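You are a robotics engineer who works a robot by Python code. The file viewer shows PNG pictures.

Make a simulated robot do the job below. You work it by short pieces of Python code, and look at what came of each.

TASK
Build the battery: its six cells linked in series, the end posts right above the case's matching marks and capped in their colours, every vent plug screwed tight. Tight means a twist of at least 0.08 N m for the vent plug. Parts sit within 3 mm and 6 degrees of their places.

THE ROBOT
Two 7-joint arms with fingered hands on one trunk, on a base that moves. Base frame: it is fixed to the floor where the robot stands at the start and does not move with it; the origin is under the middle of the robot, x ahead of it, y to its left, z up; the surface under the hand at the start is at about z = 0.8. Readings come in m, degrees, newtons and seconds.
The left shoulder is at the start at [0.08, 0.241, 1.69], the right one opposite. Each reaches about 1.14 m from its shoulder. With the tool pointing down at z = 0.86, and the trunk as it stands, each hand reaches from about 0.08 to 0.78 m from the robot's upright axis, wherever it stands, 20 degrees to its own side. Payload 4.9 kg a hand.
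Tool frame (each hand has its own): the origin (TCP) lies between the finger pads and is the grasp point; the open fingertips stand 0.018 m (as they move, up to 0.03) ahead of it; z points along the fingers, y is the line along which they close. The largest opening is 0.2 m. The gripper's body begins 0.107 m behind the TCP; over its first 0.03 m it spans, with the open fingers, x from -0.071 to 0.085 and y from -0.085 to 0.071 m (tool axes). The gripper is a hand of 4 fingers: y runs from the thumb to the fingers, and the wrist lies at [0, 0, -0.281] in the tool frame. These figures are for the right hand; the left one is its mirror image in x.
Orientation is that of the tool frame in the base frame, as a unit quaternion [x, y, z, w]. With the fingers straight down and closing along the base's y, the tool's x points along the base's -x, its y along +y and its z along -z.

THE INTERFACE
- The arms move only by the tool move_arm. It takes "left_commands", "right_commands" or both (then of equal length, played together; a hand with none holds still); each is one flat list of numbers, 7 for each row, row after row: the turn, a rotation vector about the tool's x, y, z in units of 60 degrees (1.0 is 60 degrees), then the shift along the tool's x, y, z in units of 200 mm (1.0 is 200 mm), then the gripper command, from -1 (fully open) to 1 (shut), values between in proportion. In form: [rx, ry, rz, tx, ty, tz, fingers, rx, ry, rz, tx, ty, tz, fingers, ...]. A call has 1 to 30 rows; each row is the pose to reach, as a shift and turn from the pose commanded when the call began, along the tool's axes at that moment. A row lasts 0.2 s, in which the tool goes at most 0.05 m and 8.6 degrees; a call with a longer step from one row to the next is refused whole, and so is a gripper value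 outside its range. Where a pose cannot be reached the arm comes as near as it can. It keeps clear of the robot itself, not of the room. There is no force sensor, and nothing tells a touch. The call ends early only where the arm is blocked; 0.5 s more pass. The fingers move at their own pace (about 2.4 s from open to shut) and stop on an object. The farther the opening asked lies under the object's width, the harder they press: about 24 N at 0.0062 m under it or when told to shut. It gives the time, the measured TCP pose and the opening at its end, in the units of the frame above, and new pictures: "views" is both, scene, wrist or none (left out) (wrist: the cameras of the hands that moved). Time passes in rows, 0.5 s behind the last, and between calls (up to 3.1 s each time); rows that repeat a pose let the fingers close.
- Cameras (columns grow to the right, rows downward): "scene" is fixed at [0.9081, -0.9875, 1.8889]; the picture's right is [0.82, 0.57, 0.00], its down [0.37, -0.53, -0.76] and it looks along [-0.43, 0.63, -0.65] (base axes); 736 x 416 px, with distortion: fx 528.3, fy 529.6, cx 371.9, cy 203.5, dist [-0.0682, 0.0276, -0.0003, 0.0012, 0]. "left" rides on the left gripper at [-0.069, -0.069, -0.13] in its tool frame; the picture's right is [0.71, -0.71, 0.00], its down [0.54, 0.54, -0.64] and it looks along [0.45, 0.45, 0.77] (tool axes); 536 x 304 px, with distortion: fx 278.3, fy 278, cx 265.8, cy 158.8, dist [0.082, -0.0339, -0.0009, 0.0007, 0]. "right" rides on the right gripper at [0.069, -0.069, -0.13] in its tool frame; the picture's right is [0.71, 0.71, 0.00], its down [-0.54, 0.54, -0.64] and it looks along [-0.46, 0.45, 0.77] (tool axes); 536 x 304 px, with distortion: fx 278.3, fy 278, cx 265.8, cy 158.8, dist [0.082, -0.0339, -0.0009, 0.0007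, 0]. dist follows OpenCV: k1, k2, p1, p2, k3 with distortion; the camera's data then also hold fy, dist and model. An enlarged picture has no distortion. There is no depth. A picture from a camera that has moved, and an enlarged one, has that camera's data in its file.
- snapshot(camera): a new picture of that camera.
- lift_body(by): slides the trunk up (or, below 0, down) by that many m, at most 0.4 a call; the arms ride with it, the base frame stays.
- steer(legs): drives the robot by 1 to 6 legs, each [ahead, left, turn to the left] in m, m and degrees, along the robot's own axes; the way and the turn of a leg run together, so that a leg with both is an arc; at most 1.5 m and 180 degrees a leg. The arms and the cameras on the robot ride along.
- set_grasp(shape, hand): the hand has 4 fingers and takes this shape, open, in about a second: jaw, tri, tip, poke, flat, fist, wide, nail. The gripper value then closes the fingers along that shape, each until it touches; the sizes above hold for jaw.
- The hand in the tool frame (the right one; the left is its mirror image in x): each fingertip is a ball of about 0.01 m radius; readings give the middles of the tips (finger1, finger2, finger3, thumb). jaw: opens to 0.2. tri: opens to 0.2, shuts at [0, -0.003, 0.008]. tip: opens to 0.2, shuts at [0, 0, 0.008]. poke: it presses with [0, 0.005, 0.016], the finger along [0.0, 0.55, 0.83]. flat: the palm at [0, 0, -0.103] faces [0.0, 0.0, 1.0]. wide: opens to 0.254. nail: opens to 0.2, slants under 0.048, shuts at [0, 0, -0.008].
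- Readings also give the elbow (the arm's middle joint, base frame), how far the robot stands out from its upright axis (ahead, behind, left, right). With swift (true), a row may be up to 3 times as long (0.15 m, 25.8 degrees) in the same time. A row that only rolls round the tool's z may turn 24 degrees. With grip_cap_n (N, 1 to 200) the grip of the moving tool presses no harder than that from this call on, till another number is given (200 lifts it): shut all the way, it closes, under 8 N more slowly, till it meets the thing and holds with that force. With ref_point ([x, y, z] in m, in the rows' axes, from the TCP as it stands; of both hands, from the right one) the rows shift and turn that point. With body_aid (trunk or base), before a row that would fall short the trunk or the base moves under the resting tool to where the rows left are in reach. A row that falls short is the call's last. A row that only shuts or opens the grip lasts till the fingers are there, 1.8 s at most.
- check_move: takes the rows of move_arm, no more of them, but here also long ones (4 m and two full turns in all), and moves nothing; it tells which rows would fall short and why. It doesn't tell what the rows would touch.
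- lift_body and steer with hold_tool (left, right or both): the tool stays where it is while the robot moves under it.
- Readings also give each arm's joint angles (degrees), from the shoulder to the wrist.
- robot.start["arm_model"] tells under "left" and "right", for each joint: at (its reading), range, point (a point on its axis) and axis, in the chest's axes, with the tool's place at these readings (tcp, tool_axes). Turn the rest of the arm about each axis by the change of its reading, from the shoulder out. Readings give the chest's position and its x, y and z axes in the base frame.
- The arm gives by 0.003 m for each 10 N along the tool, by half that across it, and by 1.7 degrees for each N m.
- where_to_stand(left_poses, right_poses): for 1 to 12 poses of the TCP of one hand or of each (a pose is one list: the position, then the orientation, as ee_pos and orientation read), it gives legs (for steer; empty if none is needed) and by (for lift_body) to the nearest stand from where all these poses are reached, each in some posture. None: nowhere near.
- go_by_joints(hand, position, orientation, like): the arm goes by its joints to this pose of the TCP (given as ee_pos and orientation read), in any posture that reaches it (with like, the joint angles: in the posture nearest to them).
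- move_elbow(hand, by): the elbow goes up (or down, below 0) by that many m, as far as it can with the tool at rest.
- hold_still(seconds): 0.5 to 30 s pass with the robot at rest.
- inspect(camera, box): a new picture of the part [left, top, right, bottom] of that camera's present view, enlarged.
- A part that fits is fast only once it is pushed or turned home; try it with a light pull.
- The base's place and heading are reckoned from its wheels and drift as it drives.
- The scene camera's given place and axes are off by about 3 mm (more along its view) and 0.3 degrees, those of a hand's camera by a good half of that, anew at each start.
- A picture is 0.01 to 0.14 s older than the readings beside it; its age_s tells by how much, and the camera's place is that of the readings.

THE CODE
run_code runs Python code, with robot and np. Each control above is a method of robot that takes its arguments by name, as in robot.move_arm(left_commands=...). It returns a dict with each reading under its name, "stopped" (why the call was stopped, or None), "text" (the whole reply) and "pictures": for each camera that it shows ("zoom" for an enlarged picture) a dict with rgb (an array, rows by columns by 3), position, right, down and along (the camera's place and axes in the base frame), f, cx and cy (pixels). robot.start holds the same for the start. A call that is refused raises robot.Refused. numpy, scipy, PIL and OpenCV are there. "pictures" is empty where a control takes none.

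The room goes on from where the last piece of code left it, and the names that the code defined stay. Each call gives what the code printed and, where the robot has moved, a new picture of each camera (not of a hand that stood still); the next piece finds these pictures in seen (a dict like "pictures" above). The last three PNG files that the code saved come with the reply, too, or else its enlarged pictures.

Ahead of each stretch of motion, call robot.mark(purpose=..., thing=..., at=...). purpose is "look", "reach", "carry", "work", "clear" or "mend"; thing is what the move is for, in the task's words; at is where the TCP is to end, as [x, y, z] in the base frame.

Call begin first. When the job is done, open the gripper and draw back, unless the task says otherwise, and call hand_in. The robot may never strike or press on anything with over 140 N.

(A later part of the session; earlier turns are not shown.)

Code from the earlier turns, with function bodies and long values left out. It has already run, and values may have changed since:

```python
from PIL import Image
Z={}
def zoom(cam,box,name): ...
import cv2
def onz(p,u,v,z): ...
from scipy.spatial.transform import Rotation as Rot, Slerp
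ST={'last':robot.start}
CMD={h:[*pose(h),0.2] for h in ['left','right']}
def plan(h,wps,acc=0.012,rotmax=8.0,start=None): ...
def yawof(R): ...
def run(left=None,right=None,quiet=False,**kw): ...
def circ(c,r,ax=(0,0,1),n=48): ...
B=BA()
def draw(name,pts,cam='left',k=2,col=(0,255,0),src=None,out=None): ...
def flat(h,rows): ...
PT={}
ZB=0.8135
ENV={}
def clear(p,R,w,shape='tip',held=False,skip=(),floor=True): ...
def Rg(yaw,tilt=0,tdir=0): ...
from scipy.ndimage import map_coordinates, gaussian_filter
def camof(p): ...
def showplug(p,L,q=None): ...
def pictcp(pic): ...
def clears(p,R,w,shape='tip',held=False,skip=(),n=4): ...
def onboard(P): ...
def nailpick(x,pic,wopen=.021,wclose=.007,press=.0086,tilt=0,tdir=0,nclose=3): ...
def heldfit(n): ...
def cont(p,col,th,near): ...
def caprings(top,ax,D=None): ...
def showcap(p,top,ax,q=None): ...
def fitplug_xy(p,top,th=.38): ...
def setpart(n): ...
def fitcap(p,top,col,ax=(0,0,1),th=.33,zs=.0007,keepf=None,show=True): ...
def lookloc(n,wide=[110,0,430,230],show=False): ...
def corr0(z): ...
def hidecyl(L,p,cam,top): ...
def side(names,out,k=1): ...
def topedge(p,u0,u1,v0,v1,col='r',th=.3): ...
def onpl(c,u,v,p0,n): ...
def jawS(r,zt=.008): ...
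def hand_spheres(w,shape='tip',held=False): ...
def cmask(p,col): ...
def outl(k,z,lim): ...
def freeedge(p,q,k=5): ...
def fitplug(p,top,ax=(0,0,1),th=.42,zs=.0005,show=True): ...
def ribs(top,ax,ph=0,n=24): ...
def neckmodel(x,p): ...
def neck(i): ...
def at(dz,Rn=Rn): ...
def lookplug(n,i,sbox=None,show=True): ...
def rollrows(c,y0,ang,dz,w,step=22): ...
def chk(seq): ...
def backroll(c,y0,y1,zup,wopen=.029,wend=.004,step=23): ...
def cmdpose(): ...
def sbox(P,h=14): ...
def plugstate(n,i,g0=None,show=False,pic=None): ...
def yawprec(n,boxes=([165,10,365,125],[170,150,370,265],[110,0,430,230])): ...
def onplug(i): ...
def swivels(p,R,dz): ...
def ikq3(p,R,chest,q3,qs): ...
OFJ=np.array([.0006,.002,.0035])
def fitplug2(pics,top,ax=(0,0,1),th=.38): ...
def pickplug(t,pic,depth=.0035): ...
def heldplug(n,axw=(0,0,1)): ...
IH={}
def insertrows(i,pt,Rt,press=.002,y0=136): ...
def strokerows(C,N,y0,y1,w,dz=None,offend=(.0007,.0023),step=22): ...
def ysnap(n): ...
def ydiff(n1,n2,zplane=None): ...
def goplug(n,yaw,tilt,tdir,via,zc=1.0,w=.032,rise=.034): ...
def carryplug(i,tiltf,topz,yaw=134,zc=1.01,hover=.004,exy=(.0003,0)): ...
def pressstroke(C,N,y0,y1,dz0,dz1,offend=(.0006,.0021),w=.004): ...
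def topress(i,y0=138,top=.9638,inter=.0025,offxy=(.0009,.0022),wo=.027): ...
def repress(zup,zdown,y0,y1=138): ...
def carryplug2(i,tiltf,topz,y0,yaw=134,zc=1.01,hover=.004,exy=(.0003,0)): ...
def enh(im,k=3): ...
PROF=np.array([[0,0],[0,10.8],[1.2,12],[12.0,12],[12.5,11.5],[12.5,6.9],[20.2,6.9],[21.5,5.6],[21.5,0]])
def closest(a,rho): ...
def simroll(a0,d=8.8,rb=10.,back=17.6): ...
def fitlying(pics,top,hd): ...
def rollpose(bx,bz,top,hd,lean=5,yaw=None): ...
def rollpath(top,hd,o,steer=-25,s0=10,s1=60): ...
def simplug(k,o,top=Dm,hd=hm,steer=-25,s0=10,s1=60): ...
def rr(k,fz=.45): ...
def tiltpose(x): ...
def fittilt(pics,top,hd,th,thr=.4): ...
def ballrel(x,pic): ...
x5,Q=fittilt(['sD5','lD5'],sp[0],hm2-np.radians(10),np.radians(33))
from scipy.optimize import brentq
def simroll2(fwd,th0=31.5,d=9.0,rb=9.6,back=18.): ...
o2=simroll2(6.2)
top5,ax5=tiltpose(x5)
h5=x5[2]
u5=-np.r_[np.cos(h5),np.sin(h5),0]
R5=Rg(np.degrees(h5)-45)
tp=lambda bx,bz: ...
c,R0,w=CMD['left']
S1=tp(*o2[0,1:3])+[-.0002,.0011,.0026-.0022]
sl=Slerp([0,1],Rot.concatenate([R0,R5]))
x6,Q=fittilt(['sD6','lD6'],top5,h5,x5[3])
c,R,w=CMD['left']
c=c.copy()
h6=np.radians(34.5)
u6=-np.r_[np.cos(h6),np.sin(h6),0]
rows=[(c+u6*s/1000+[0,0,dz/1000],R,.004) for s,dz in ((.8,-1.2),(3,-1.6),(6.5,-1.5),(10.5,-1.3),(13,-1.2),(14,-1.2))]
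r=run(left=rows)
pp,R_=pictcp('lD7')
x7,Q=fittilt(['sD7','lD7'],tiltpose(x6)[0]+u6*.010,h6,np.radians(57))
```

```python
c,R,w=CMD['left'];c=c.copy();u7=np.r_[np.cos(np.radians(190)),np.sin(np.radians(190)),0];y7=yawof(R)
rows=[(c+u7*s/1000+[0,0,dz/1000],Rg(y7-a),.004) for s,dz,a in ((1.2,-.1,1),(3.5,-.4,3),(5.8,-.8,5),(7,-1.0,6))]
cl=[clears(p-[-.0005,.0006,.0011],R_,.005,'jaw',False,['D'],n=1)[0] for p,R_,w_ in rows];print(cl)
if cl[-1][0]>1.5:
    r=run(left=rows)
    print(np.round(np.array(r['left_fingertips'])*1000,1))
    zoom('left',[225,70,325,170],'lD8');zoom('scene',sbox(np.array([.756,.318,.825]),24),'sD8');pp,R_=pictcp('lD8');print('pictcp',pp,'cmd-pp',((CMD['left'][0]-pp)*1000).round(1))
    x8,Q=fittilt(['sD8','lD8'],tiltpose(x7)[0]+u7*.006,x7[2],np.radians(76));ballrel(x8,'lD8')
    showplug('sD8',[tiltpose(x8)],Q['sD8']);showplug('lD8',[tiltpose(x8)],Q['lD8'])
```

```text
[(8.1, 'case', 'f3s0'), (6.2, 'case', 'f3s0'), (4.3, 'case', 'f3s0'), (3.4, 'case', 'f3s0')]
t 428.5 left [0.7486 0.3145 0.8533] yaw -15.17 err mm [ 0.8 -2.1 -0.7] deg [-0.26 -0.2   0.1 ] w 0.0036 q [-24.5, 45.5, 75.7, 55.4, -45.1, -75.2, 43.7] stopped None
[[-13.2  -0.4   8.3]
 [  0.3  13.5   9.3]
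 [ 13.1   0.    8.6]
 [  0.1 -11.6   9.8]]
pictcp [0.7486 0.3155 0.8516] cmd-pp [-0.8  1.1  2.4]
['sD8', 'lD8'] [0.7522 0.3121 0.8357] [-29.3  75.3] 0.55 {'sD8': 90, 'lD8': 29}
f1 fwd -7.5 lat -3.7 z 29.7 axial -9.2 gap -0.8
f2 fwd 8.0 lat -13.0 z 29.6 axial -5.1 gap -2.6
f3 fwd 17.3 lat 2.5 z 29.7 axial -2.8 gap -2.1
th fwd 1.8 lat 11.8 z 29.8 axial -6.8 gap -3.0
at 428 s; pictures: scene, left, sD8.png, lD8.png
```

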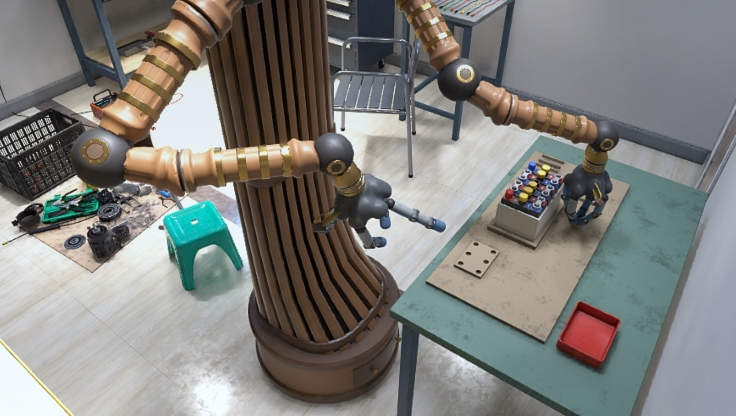

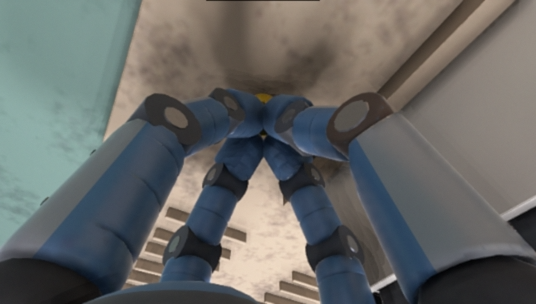

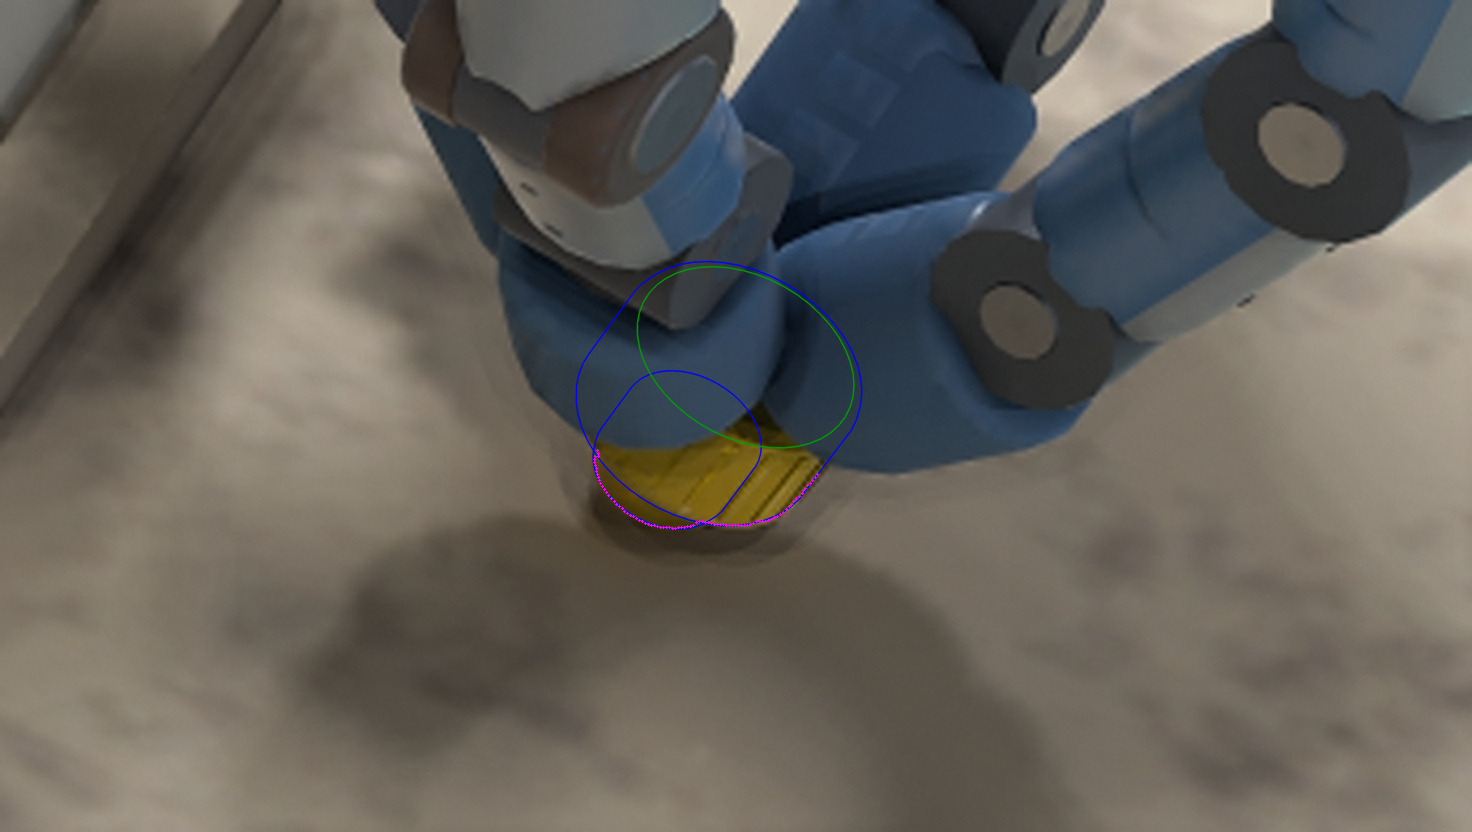

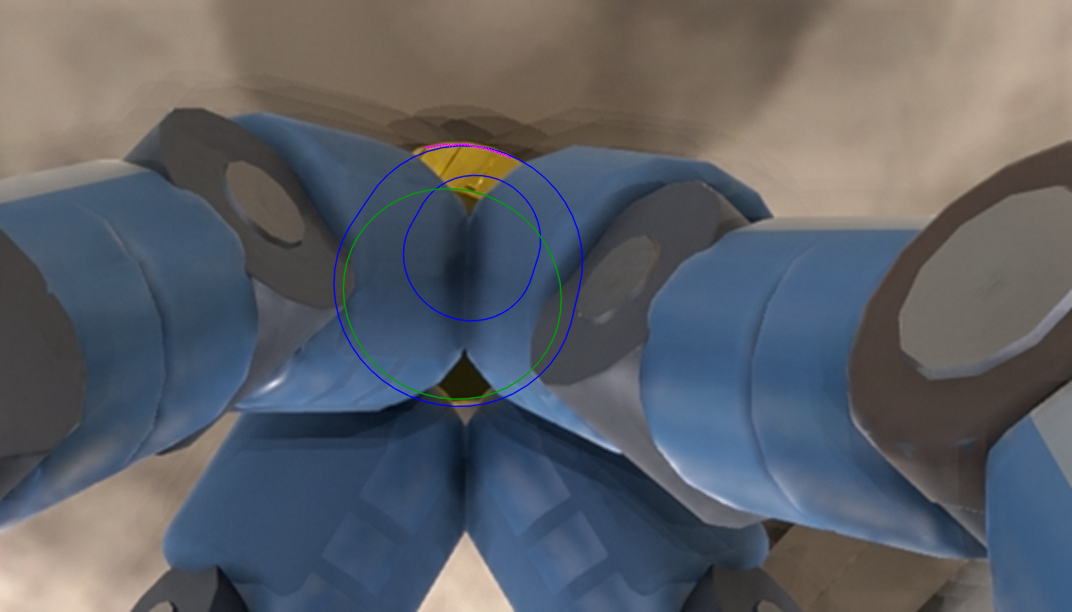

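```python
def ribdir(pic,box):
    im=Z[pic]['rgb'].astype(float);x0,y0,x1,y1=box;g=np.log(im[...,0]+im[...,1]+10);m=((im[...,0]-im[...,2])/(im[...,0]+1)>.55)
    from scipy.ndimage import binary_erosion
    m=binary_erosion(m,iterations=2);M=np.zeros_like(m);M[y0:y1,x0:x1]=True;m&=M
    gy=gaussian_filter(g,.7,order=(1,0));gx=gaussian_filter(g,.7,order=(0,1));J=np.array([[(gx*gx)[m].sum(),(gx*gy)[m].sum()],[(gx*gy)[m].sum(),(gy*gy)[m].sum()]]);w,v=np.linalg.eigh(J);d=v[:,0]
    ys,xs=np.nonzero(m);c=B.cam(pic,camof(pic));uv=np.array([xs.mean(),ys.mean()]);o=np.array(c['position']);a=onz(c,*uv,.825)-o;b=onz(c,*(uv+d*5),.825)-o;n=np.cross(a,b)
    print(pic,'slope',round(np.degrees(np.arctan2(-d[1],d[0]))%180,1),'coh',round(w[1]/w[0],1),m.sum());return n/np.linalg.norm(n)
for ps,bs,pl,bl in (('sD7',[380,228,440,268],'lD7',[220,74,262,96]),('sD8',[372,222,412,262],'lD8',[212,72,255,98])):
    n1=ribdir(ps,bs);n2=ribdir(pl,bl);a=np.cross(n1,n2);a*=np.sign(a[2])/np.linalg.norm(a);print('axis pitch',np.degrees(np.arcsin(a[2])).round(1),'heading',np.degrees(np.arctan2(a[1],a[0])).round(1))
    for x in (x7,x8): ax=tiltpose(x)[1];print('  fit off-plane deg',np.degrees(np.arcsin([ax@n1,ax@n2])).round(1),n1.round(2),n2.round(2))
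zoom('left',[250,88,280,108],'lD8z')
```

```text
sD7 slope 31.3 coh 5.7 1633
lD7 slope 8.8 coh 4.5 542
axis pitch 60.9 heading -24.4
  fit off-plane deg [ 2.7 -6.9] [-0.82  0.3   0.49] [ 0.63 -0.62 -0.46]
  fit off-plane deg [ 14.5 -13.3] [-0.82  0.3   0.49] [ 0.63 -0.62 -0.46]
sD8 slope 41.3 coh 3.6 1054
lD8 slope 171.2 coh 2.0 659
axis pitch 61.9 heading -53.6
  fit off-plane deg [ -5.4 -15.7] [-0.91  0.2   0.37] [ 0.3  -0.84 -0.46]
  fit off-plane deg [  7.8 -15.6] [-0.91  0.2   0.37] [ 0.3  -0.84 -0.46]
at 428 s; pictures: lD8z.png
```

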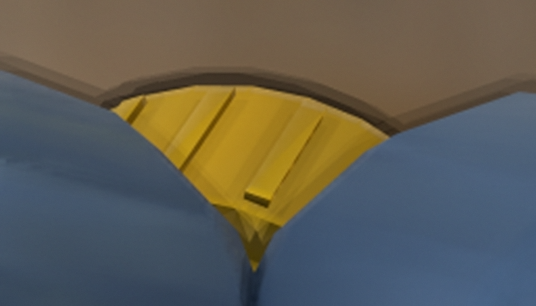

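```python
def plane(pic,a,b):
    c=B.cam(pic,camof(pic));o=np.array(c['position']);n=np.cross(onz(c,*a,.825)-o,onz(c,*b,.825)-o);return n/np.linalg.norm(n)
n2=plane('lD8z',(268,200),(322,119));n2b=plane('lD8z',(182,168),(234,92))
Image.fromarray(cv2.resize(np.ascontiguousarray(Z['sD8']['rgb'][190:280,280:440]),None,fx=8,fy=8,interpolation=cv2.INTER_CUBIC)).save('cmp.png')
for sl_ in (41,45,49,53):
    n1=plane('sD8',(390,245),(390+20*np.cos(np.radians(sl_)),245-20*np.sin(np.radians(sl_))))
    a=np.cross(n1,n2+n2b);a*=np.sign(a[2])/np.linalg.norm(a);print(sl_,'axis pitch',np.degrees(np.arcsin(a[2])).round(1),'heading',np.degrees(np.arctan2(a[1],a[0])).round(1))
print(np.degrees(np.arcsin(tiltpose(x8)[1]@n2)))
```

```text
41 axis pitch 51.2 heading -72.4
45 axis pitch 57.1 heading -67.4
49 axis pitch 69.6 heading -45.4
53 axis pitch 51.9 heading 67.9
2.3937392369549277
at 428 s; pictures: cmp.png
```

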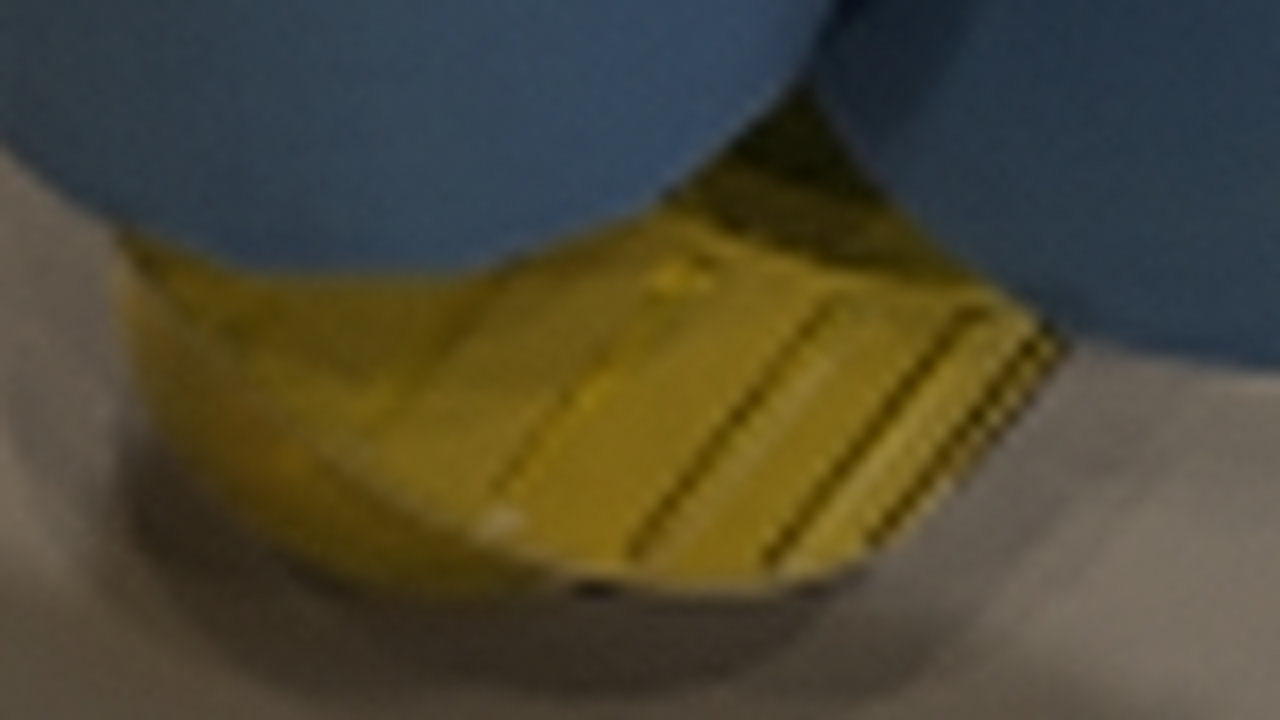

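```python
c,R,w=CMD['left'];c=c.copy();u8=np.r_[np.cos(np.radians(148)),np.sin(np.radians(148)),0];y8=yawof(R)
rows=[(c+u8*s/1000+[0,0,dz/1000],Rg(y8-a),.004) for s,dz,a in ((1.2,0,2),(2.6,0,4),(2.8,1.2,4),(2.8,2.8,4),(2.8,5,4),(2.4,9,6))]
c2=rows[-1][0];G=np.array([.7478,.3145,0])
rows+=[(np.r_[c2[:2]+(G-c2)[:2]*f,c2[2]+dz],Rg(y),w_) for f,dz,y,w_ in ((.4,.004,-29,.006),(.8,.006,-37,.016),(1,.007,-45,.028))]
cl=[clears(p-[-.0008,.0011,.0024],R_,w_+.001,'jaw',False,['D'],n=1)[0] for p,R_,w_ in rows];print(cl,rows[-1][0])
if min(cl)[0]>1.5:
    r=run(left=rows)
    zoom('left',[205,60,335,190],'lpD');zoom('scene',sbox(np.array([.756,.318,.825]),24),'sD9')
```

```text
[(3.2, 'case', 'f3s0'), (2.5, 'case', 'f3s0'), (2.4, 'case', 'f3s0'), (2.4, 'case', 'f3s0'), (2.4, 'case', 'f3s0'), (3.4, 'case', 'f3s0'), (6.8, 'case', 'f3s0'), (9.6, 'case', 'f3s0'), (13.1, 'case', 'f3s0')] [0.7478 0.3145 0.87  ]
t 430.8 left [0.7472 0.3142 0.8682] yaw -45.18 err mm [-0.6 -0.3 -1.8] deg [-0.34 -0.23 -0.18] w 0.0274 q [-25.5, 43.9, 72.2, 58.6, -41.9, -78.6, 14.5] stopped None
at 431 s; pictures: scene, left, lpD.png, sD9.png
```

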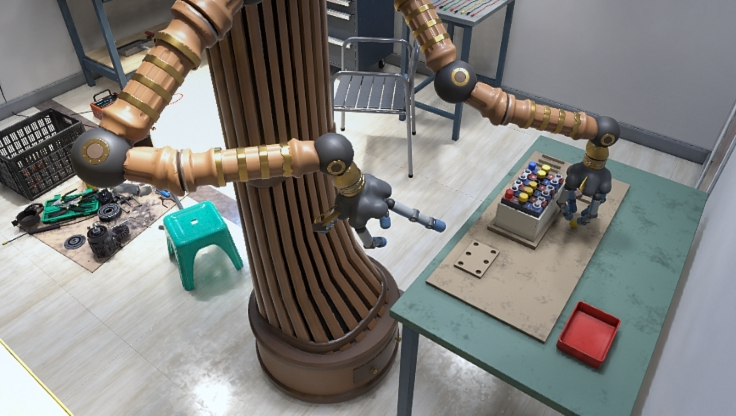

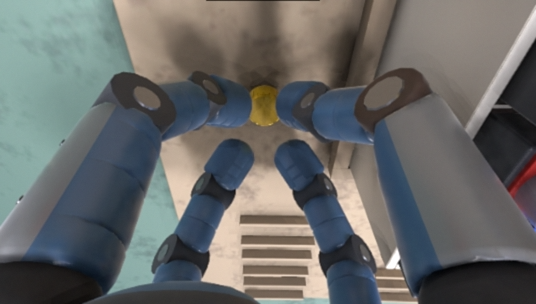

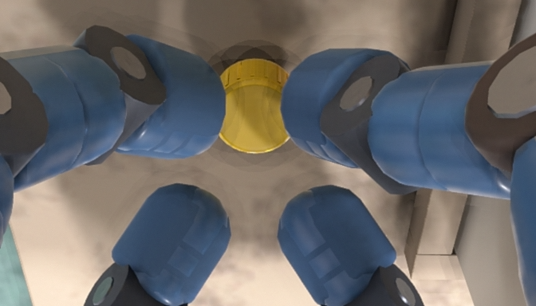

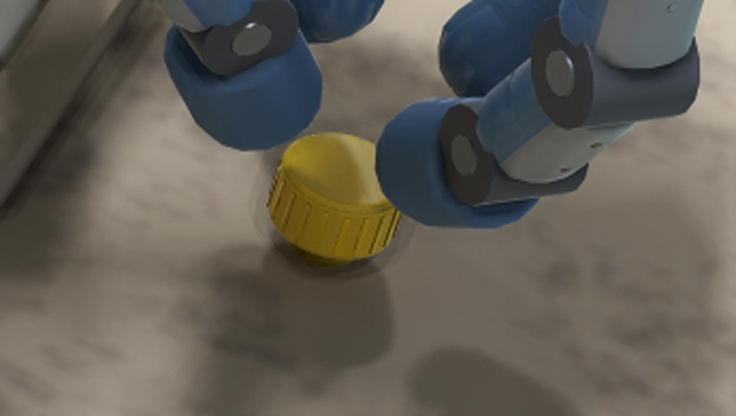

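```python
PT['D']=np.array([.747,.314,.835]);tD=fitplug('lpD',PT['D'],zs=.00005);tDs=fitplug('sD9',PT['D'],zs=.00005)
CMD['left'][2]=.032
rows=pickplug(tD,'lpD',.0026);nd=len(rows)-5
cl=[clears(p-OFJ,R_,w_,'jaw',False,['D'],n=1)[0] for p,R_,w_ in rows];print(cl)
if min(cl)[0]>3:
    robot.mark(purpose='reach',thing='vent plug',at=[float(v) for v in rows[nd-1][0]])
    r=run(left=rows[:nd],grip_cap_n=8)
    zoom('left',[225,85,305,165],'lpD2');tD3=fitplug('lpD2',tD,zs=.00005)
```

```text
plug [0.7473 0.3144 0.835 ] rel [ -0.2  -0.6 -32.4] tool [-0.2 -0.6 32.4] pictcp-cmd [-0.1  1.7 -0.1] n 84 med 0.72
plug [0.7471 0.3135 0.835 ]  n 238 med 3.33
shift [ -0.2  -0.6 -27. ]
[(10.9, 'case', 'f3s0'), (10.9, 'case', 'f3s0'), (10.9, 'case', 'f3s0'), (10.9, 'case', 'f3s0'), (14.7, 'case', 'f3s0'), (14.7, 'case', 'f3s0'), (14.7, 'case', 'f3s0'), (14.7, 'case', 'f3s0'), (14.7, 'case', 'f3s0')]
t 432.1 left [0.7488 0.3132 0.8406] yaw -44.92 err mm [ 1.2 -0.7 -2.4] deg [-0.19 -0.17  0.08] w 0.0315 q [-23.1, 43.5, 71.3, 53.2, -42.1, -74.9, 16.3] stopped None
plug [0.748  0.3158 0.8337] rel [-1.   1.3 -7.4] tool [1.6 0.2 7.3] pictcp-cmd [1.5 1.9 0.7] n 336 med 0.35
at 432 s; pictures: scene, left, lpD.png, sD9.png, lpD2.png
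```

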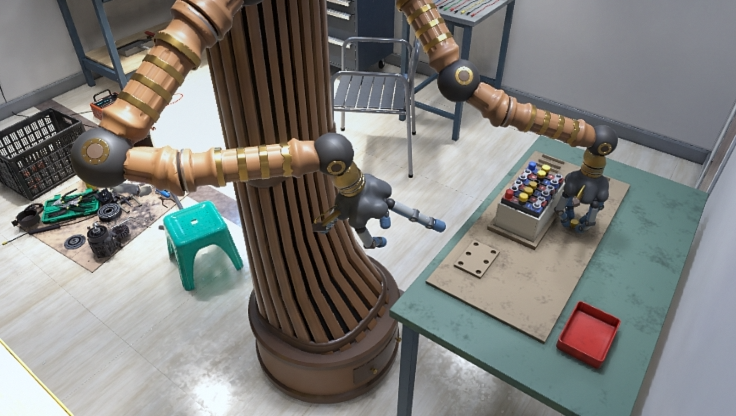

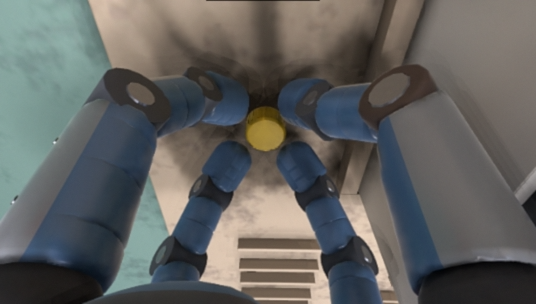

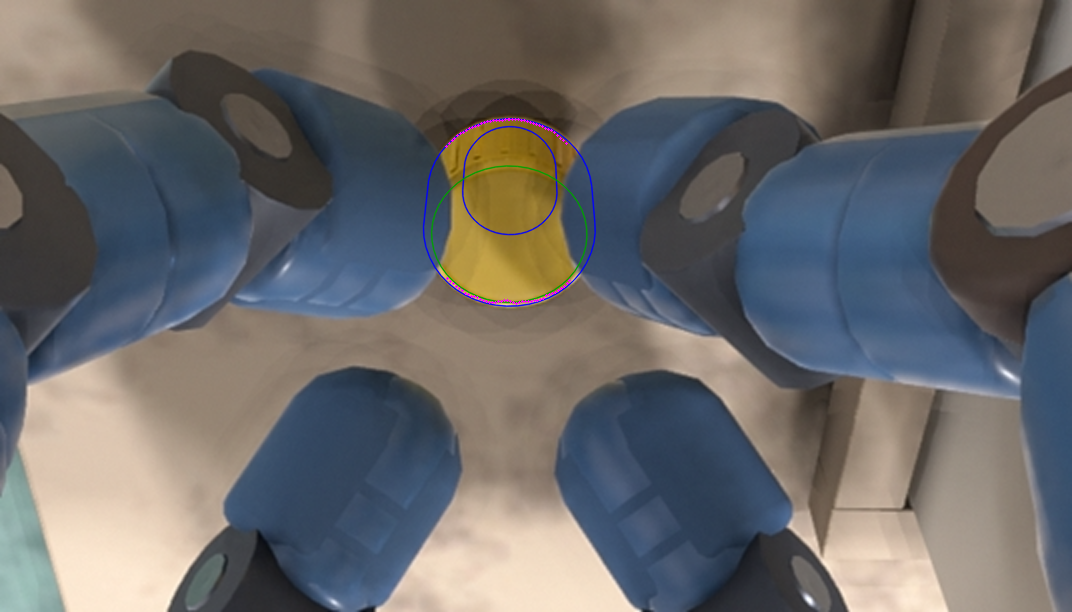

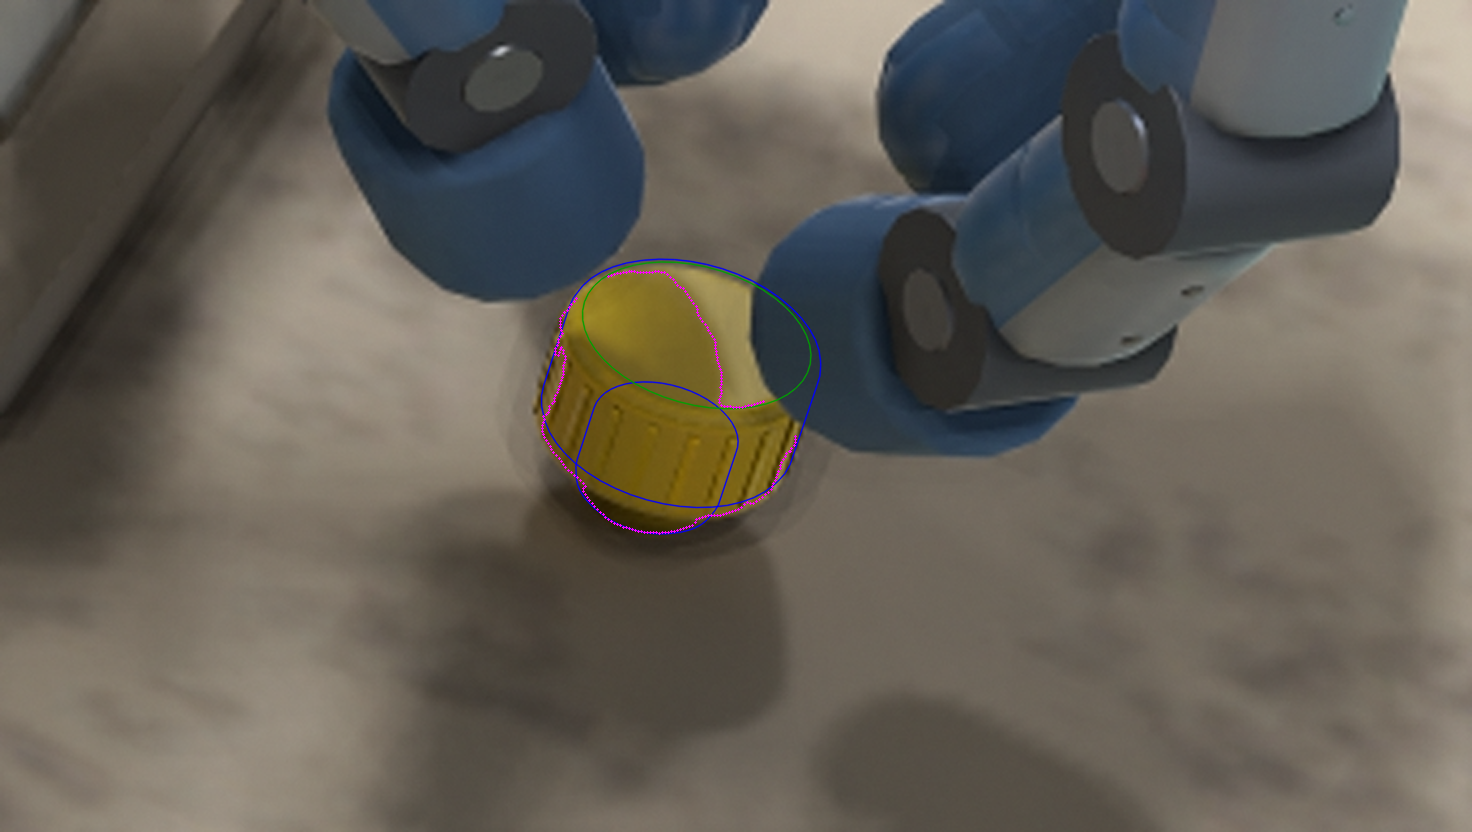

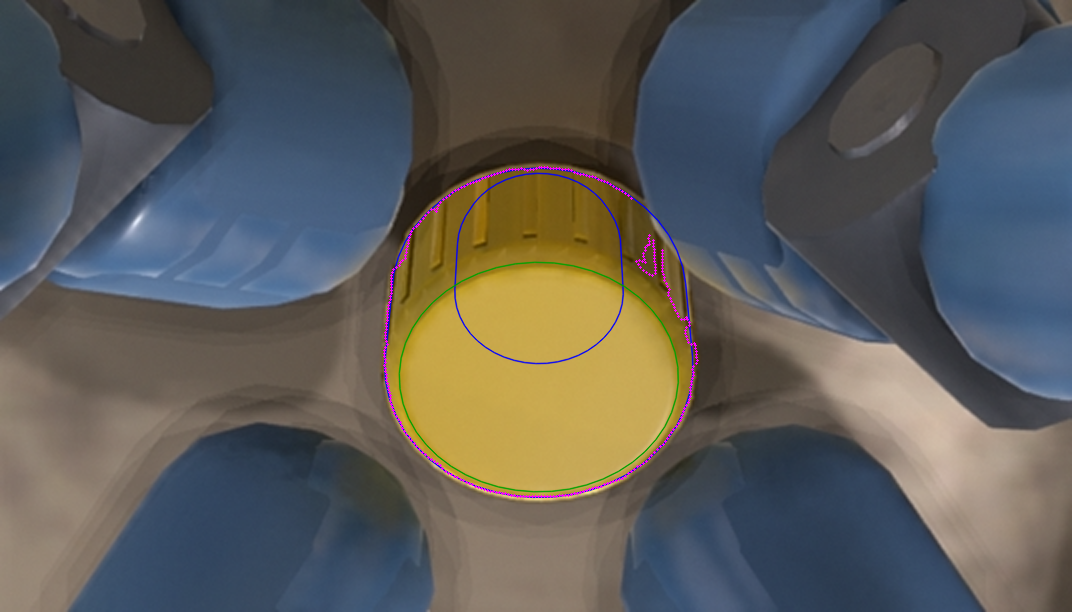

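```python
c,R,w=CMD['left'];T=c+[-.0005,.0008,-.0011]
r=run(left=[(T,R,.029),(T,R,.013),(T,R,.013),(T,R,.013)]+[(T+[0,0,dz],R,.013) for dz in (.005,.014)],grip_cap_n=8);ENV.pop('D')
print(np.round(np.array(r['left_fingertips'])*1000,1))
heldplug('hD')
```

```text
t 434.6 left [0.7474 0.3147 0.8521] yaw -44.92 err mm [ 0.3  0.  -3.8] deg [-0.19 -0.17  0.08] w 0.0215 q [-24.3, 43.4, 71.4, 56.1, -41.5, -76.9, 15.4] stopped None
[[-19.4   0.2   6.6]
 [  0.2  19.2   8. ]
 [ 19.3   0.1   6.8]
 [  0.  -18.9   7.2]]
at 435 s; pictures: scene, left, lhD.png
```

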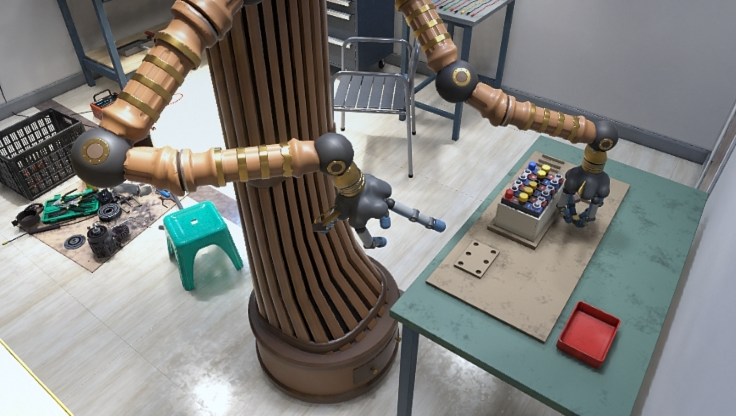

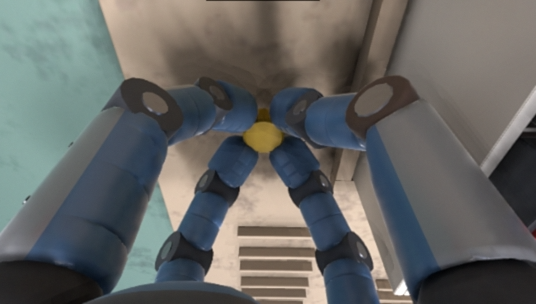

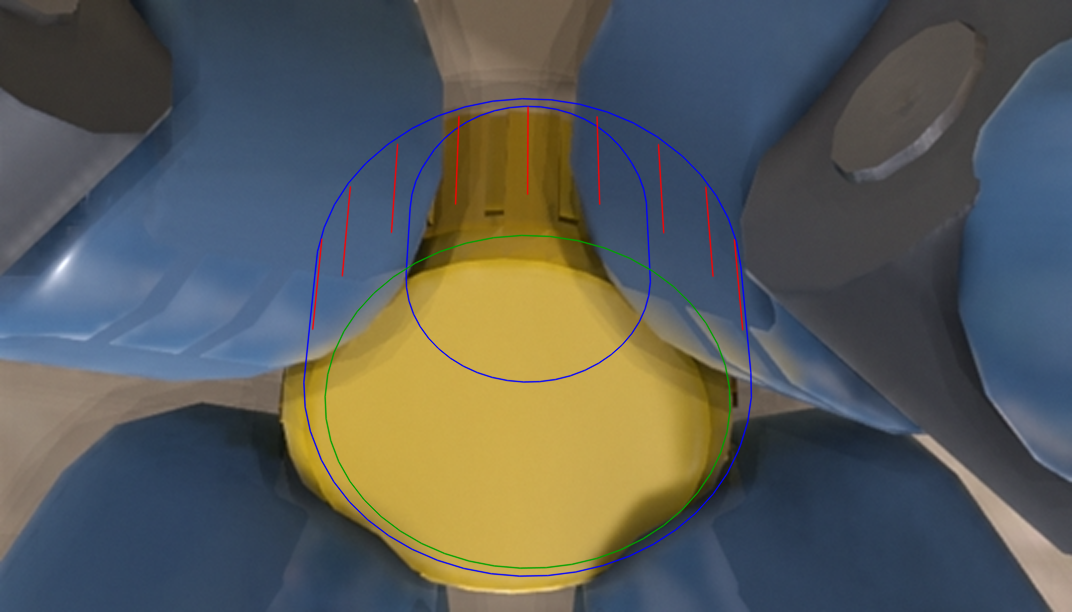

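```python
N=neck(4);topz=.0041;IH.update(axt=np.array([0,0,-1.]),foot=np.array([-.0001,0,topz+.0215]),topz=topz)
print([(y,clears(np.r_[N[:2],.9638+topz],Rg(y),.024,'jaw',False,['neck4'],n=2)) for y in (132,133,134,135)])
c,R0,w=CMD['left'];R=Rg(133.5);Hc=N+[0,0,.004]-R.apply(IH['foot'])+OFJ+[0,0,-.0004]
rows=plan('left',[dict(p=c+[.012,-.002,.065],R=Rg(-22),b=.03),dict(p=np.r_[c[:2]+[-.012,-.008],1.016],R=Rg(42),b=.05),dict(p=Hc+[0,0,.032],R=R,v=.04,b=.022),dict(p=Hc,v=.012)],acc=.01,rotmax=19)
cl_=[clear(p-OFJ,R_,.02,'jaw')[:2] for p,R_,w_ in rows];cf=[round(float(min(f(np.array([p-OFJ+R_.apply(IH['foot'])])).min() for f in ENV.values()))-.007,3) for p,R_,w_ in rows];print(len(rows),cl_,cf)
t=robot.check_move(left_commands=flat('left',rows))['text'];print(t[:60])
if min(cl_[:-2])[0]>.008 and min(cf[:-2])>.008 and t.startswith('every'):
    robot.mark(purpose='carry',thing='vent plug',at=[float(v) for v in Hc-[0,0,.007]])
    run(left=rows,swift=True)
    print(np.round(np.array(ST['last']['left_fingertips'])*1000,1))
    pt,Rt=lookloc('4a');print(pt,CMD['left'][0]-pt,yawof(Rt),'foot-neck',((pt+Rt.apply(IH['foot'])-N)*1000).round(1));zoom('scene',sbox(N+[0,0,.008],26),'s4a')
    ax=Rt.apply(IH['axt']);top=pt+Rt.apply(IH['foot'])+ax*.0215
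    showplug('s4a',[(top,ax)]);im=np.array(Image.open('s4a.png'));draw('s4a',[circ(N,.0109,(0,0,1)),circ(N,.0075,(0,0,1))],'scene',src=im);heldplug('hD2')
```

```text
[(132, [(0.8, 'plug3', 'f3s2'), (1.7, 'plug5', 'f1s2')]), (133, [(1.2, 'plug3', 'f3s2'), (2.1, 'plug5', 'f1s2')]), (134, [(1.0, 'plug3', 'f2s2'), (2.5, 'plug5', 'f1s2')]), (135, [(0.7, 'plug3', 'f2s2'), (2.1, 'plug5', 'f4s2')])]
15 [(0.012, 'case'), (0.0171, 'heads'), (0.0265, 'on_L5'), (0.0332, 'on_L5'), (0.0457, 'on_L3'), (0.0546, 'post4+1'), (0.0523, 'post5+1'), (0.0464, 'post5+1'), (0.0427, 'post4+1'), (0.0348, 'plug5'), (0.0312, 'plug5'), (0.0287, 'plug5'), (0.0208, 'plug3'), (0.0103, 'plug3'), (0.0038, 'plug3')] [0.053, 0.065, 0.071, 0.068, 0.068, 0.063, 0.055, 0.044, 0.03, 0.027, 0.026, 0.023, 0.016, 0.006, -0.003]
every row is in reach
left fingertips at the last pose, as n
t 438.1 left [0.6154 0.284  0.9742] yaw 133.33 err mm [ 1.  -2.8 -3. ] deg [ 0.11 -0.05 -0.17] w 0.0213 q [-49.2, 63.3, 108.5, 99.1, -59.8, -77.8, 165.6] stopped None
[[-19.4   0.2   6.6]
 [  0.2  19.2   8. ]
 [ 19.3   0.1   6.8]
 [  0.  -18.9   7.2]]
locate n 229 med 0.45 cam [0.5 0.4 1.3] [-0.08  0.01 -0.33]
[0.6147 0.2842 0.9735] [-0.0002  0.0027  0.0037] 133.4750419020246 foot-neck [ 0.7 -0.6  3.4]
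at 438 s; pictures: scene, left, lb4a.png, s4a.png, lhD2.png
```

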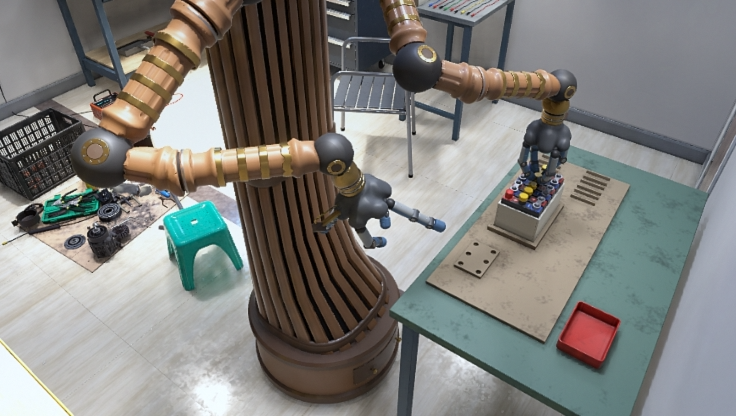

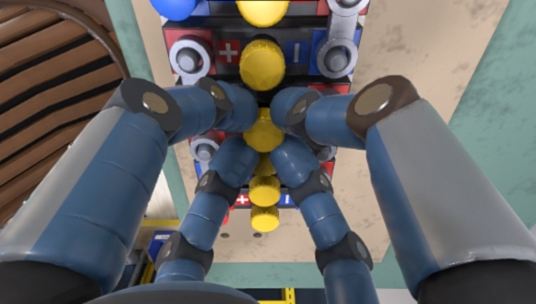

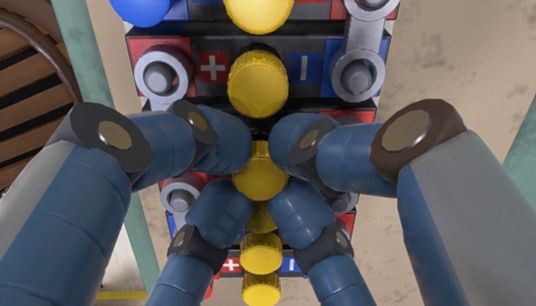

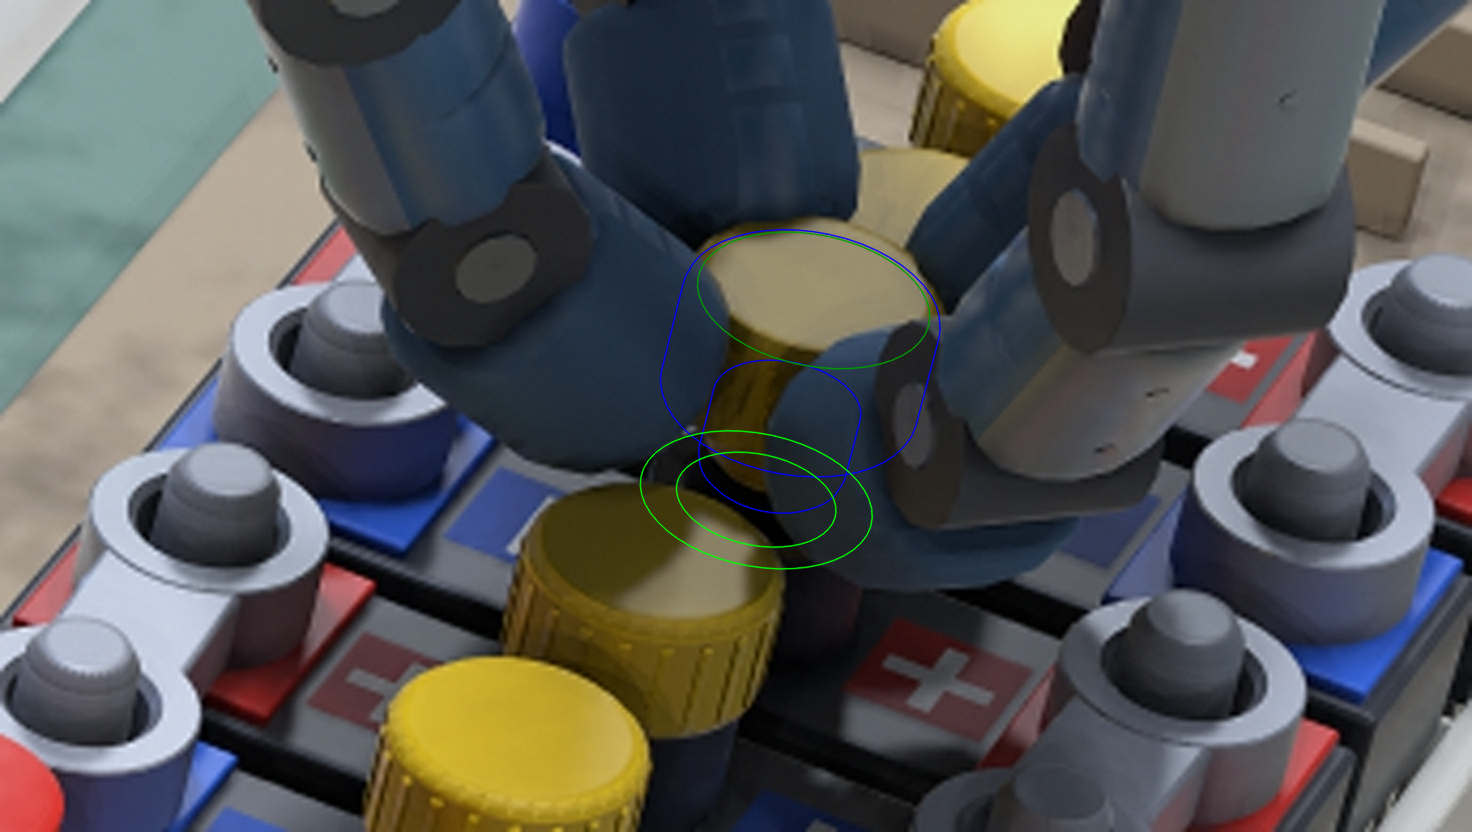

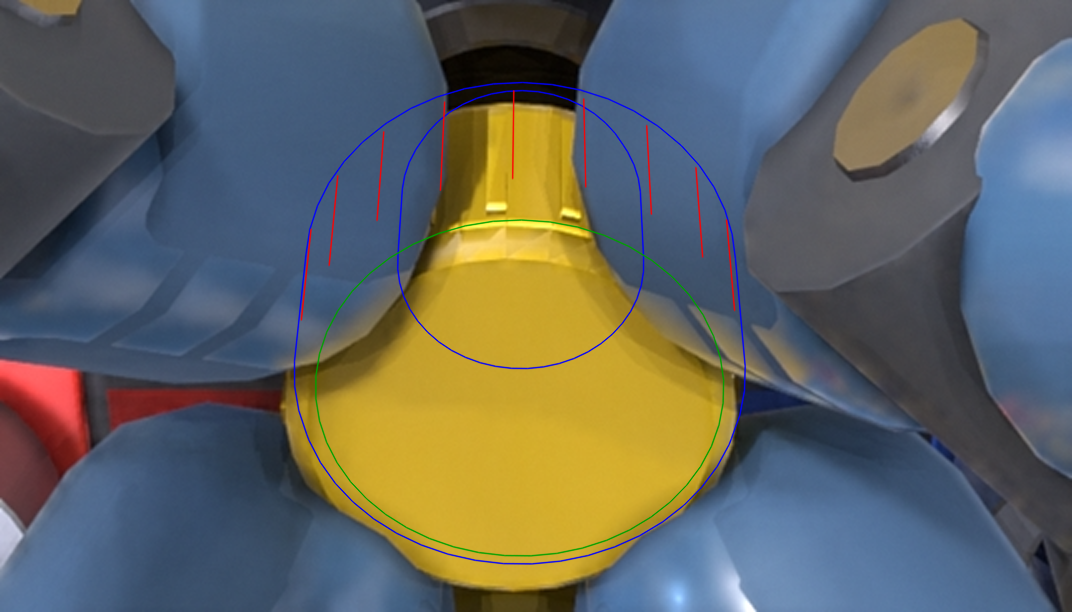

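```python
rows,C,off=insertrows(4,pt,Rt,press=.0015,y0=133.5)
rows=[(p+[.0004,.0005,0],R_,w_) for p,R_,w_ in rows[:4]]
r=run(left=rows,grip_cap_n=8)
print(np.round(np.array(r['left_fingertips'])*1000,1))
pt,Rt=lookloc('4b');print(pt,CMD['left'][0]-pt,yawof(Rt),'foot-neck',((pt+Rt.apply(IH['foot'])-N)*1000).round(1));plugstate('4b',4);heldplug('hD3')
showplug('sp4b',[(np.r_[N[:2],.9638],(0,0,1))])
```

```text
t 439.1 left [0.6152 0.2871 0.9665] yaw 133.33 err mm [ 1.2 -0.9 -3.4] deg [ 0.11 -0.05 -0.17] w 0.0213 q [-49.0, 62.8, 108.9, 98.6, -59.4, -77.3, 165.7] stopped None
[[-19.2  -1.4   8.1]
 [  0.2  19.3   7.6]
 [ 19.3   0.1   6.8]
 [  0.  -19.1   7.5]]
locate n 284 med 0.49 cam [ 0.3 -0.5  1.1] [ 0.   -0.03 -0.13]
[0.6136 0.2855 0.9675] [0.0004 0.0025 0.0023] 133.41836570342 foot-neck [-0.3  0.7 -2.6]
4b cell 4 gap mm 6.1 rib phase 0.6 amp 4.8
at 439 s; pictures: scene, left, lb4b.png, lhD3.png, sp4b.png
```

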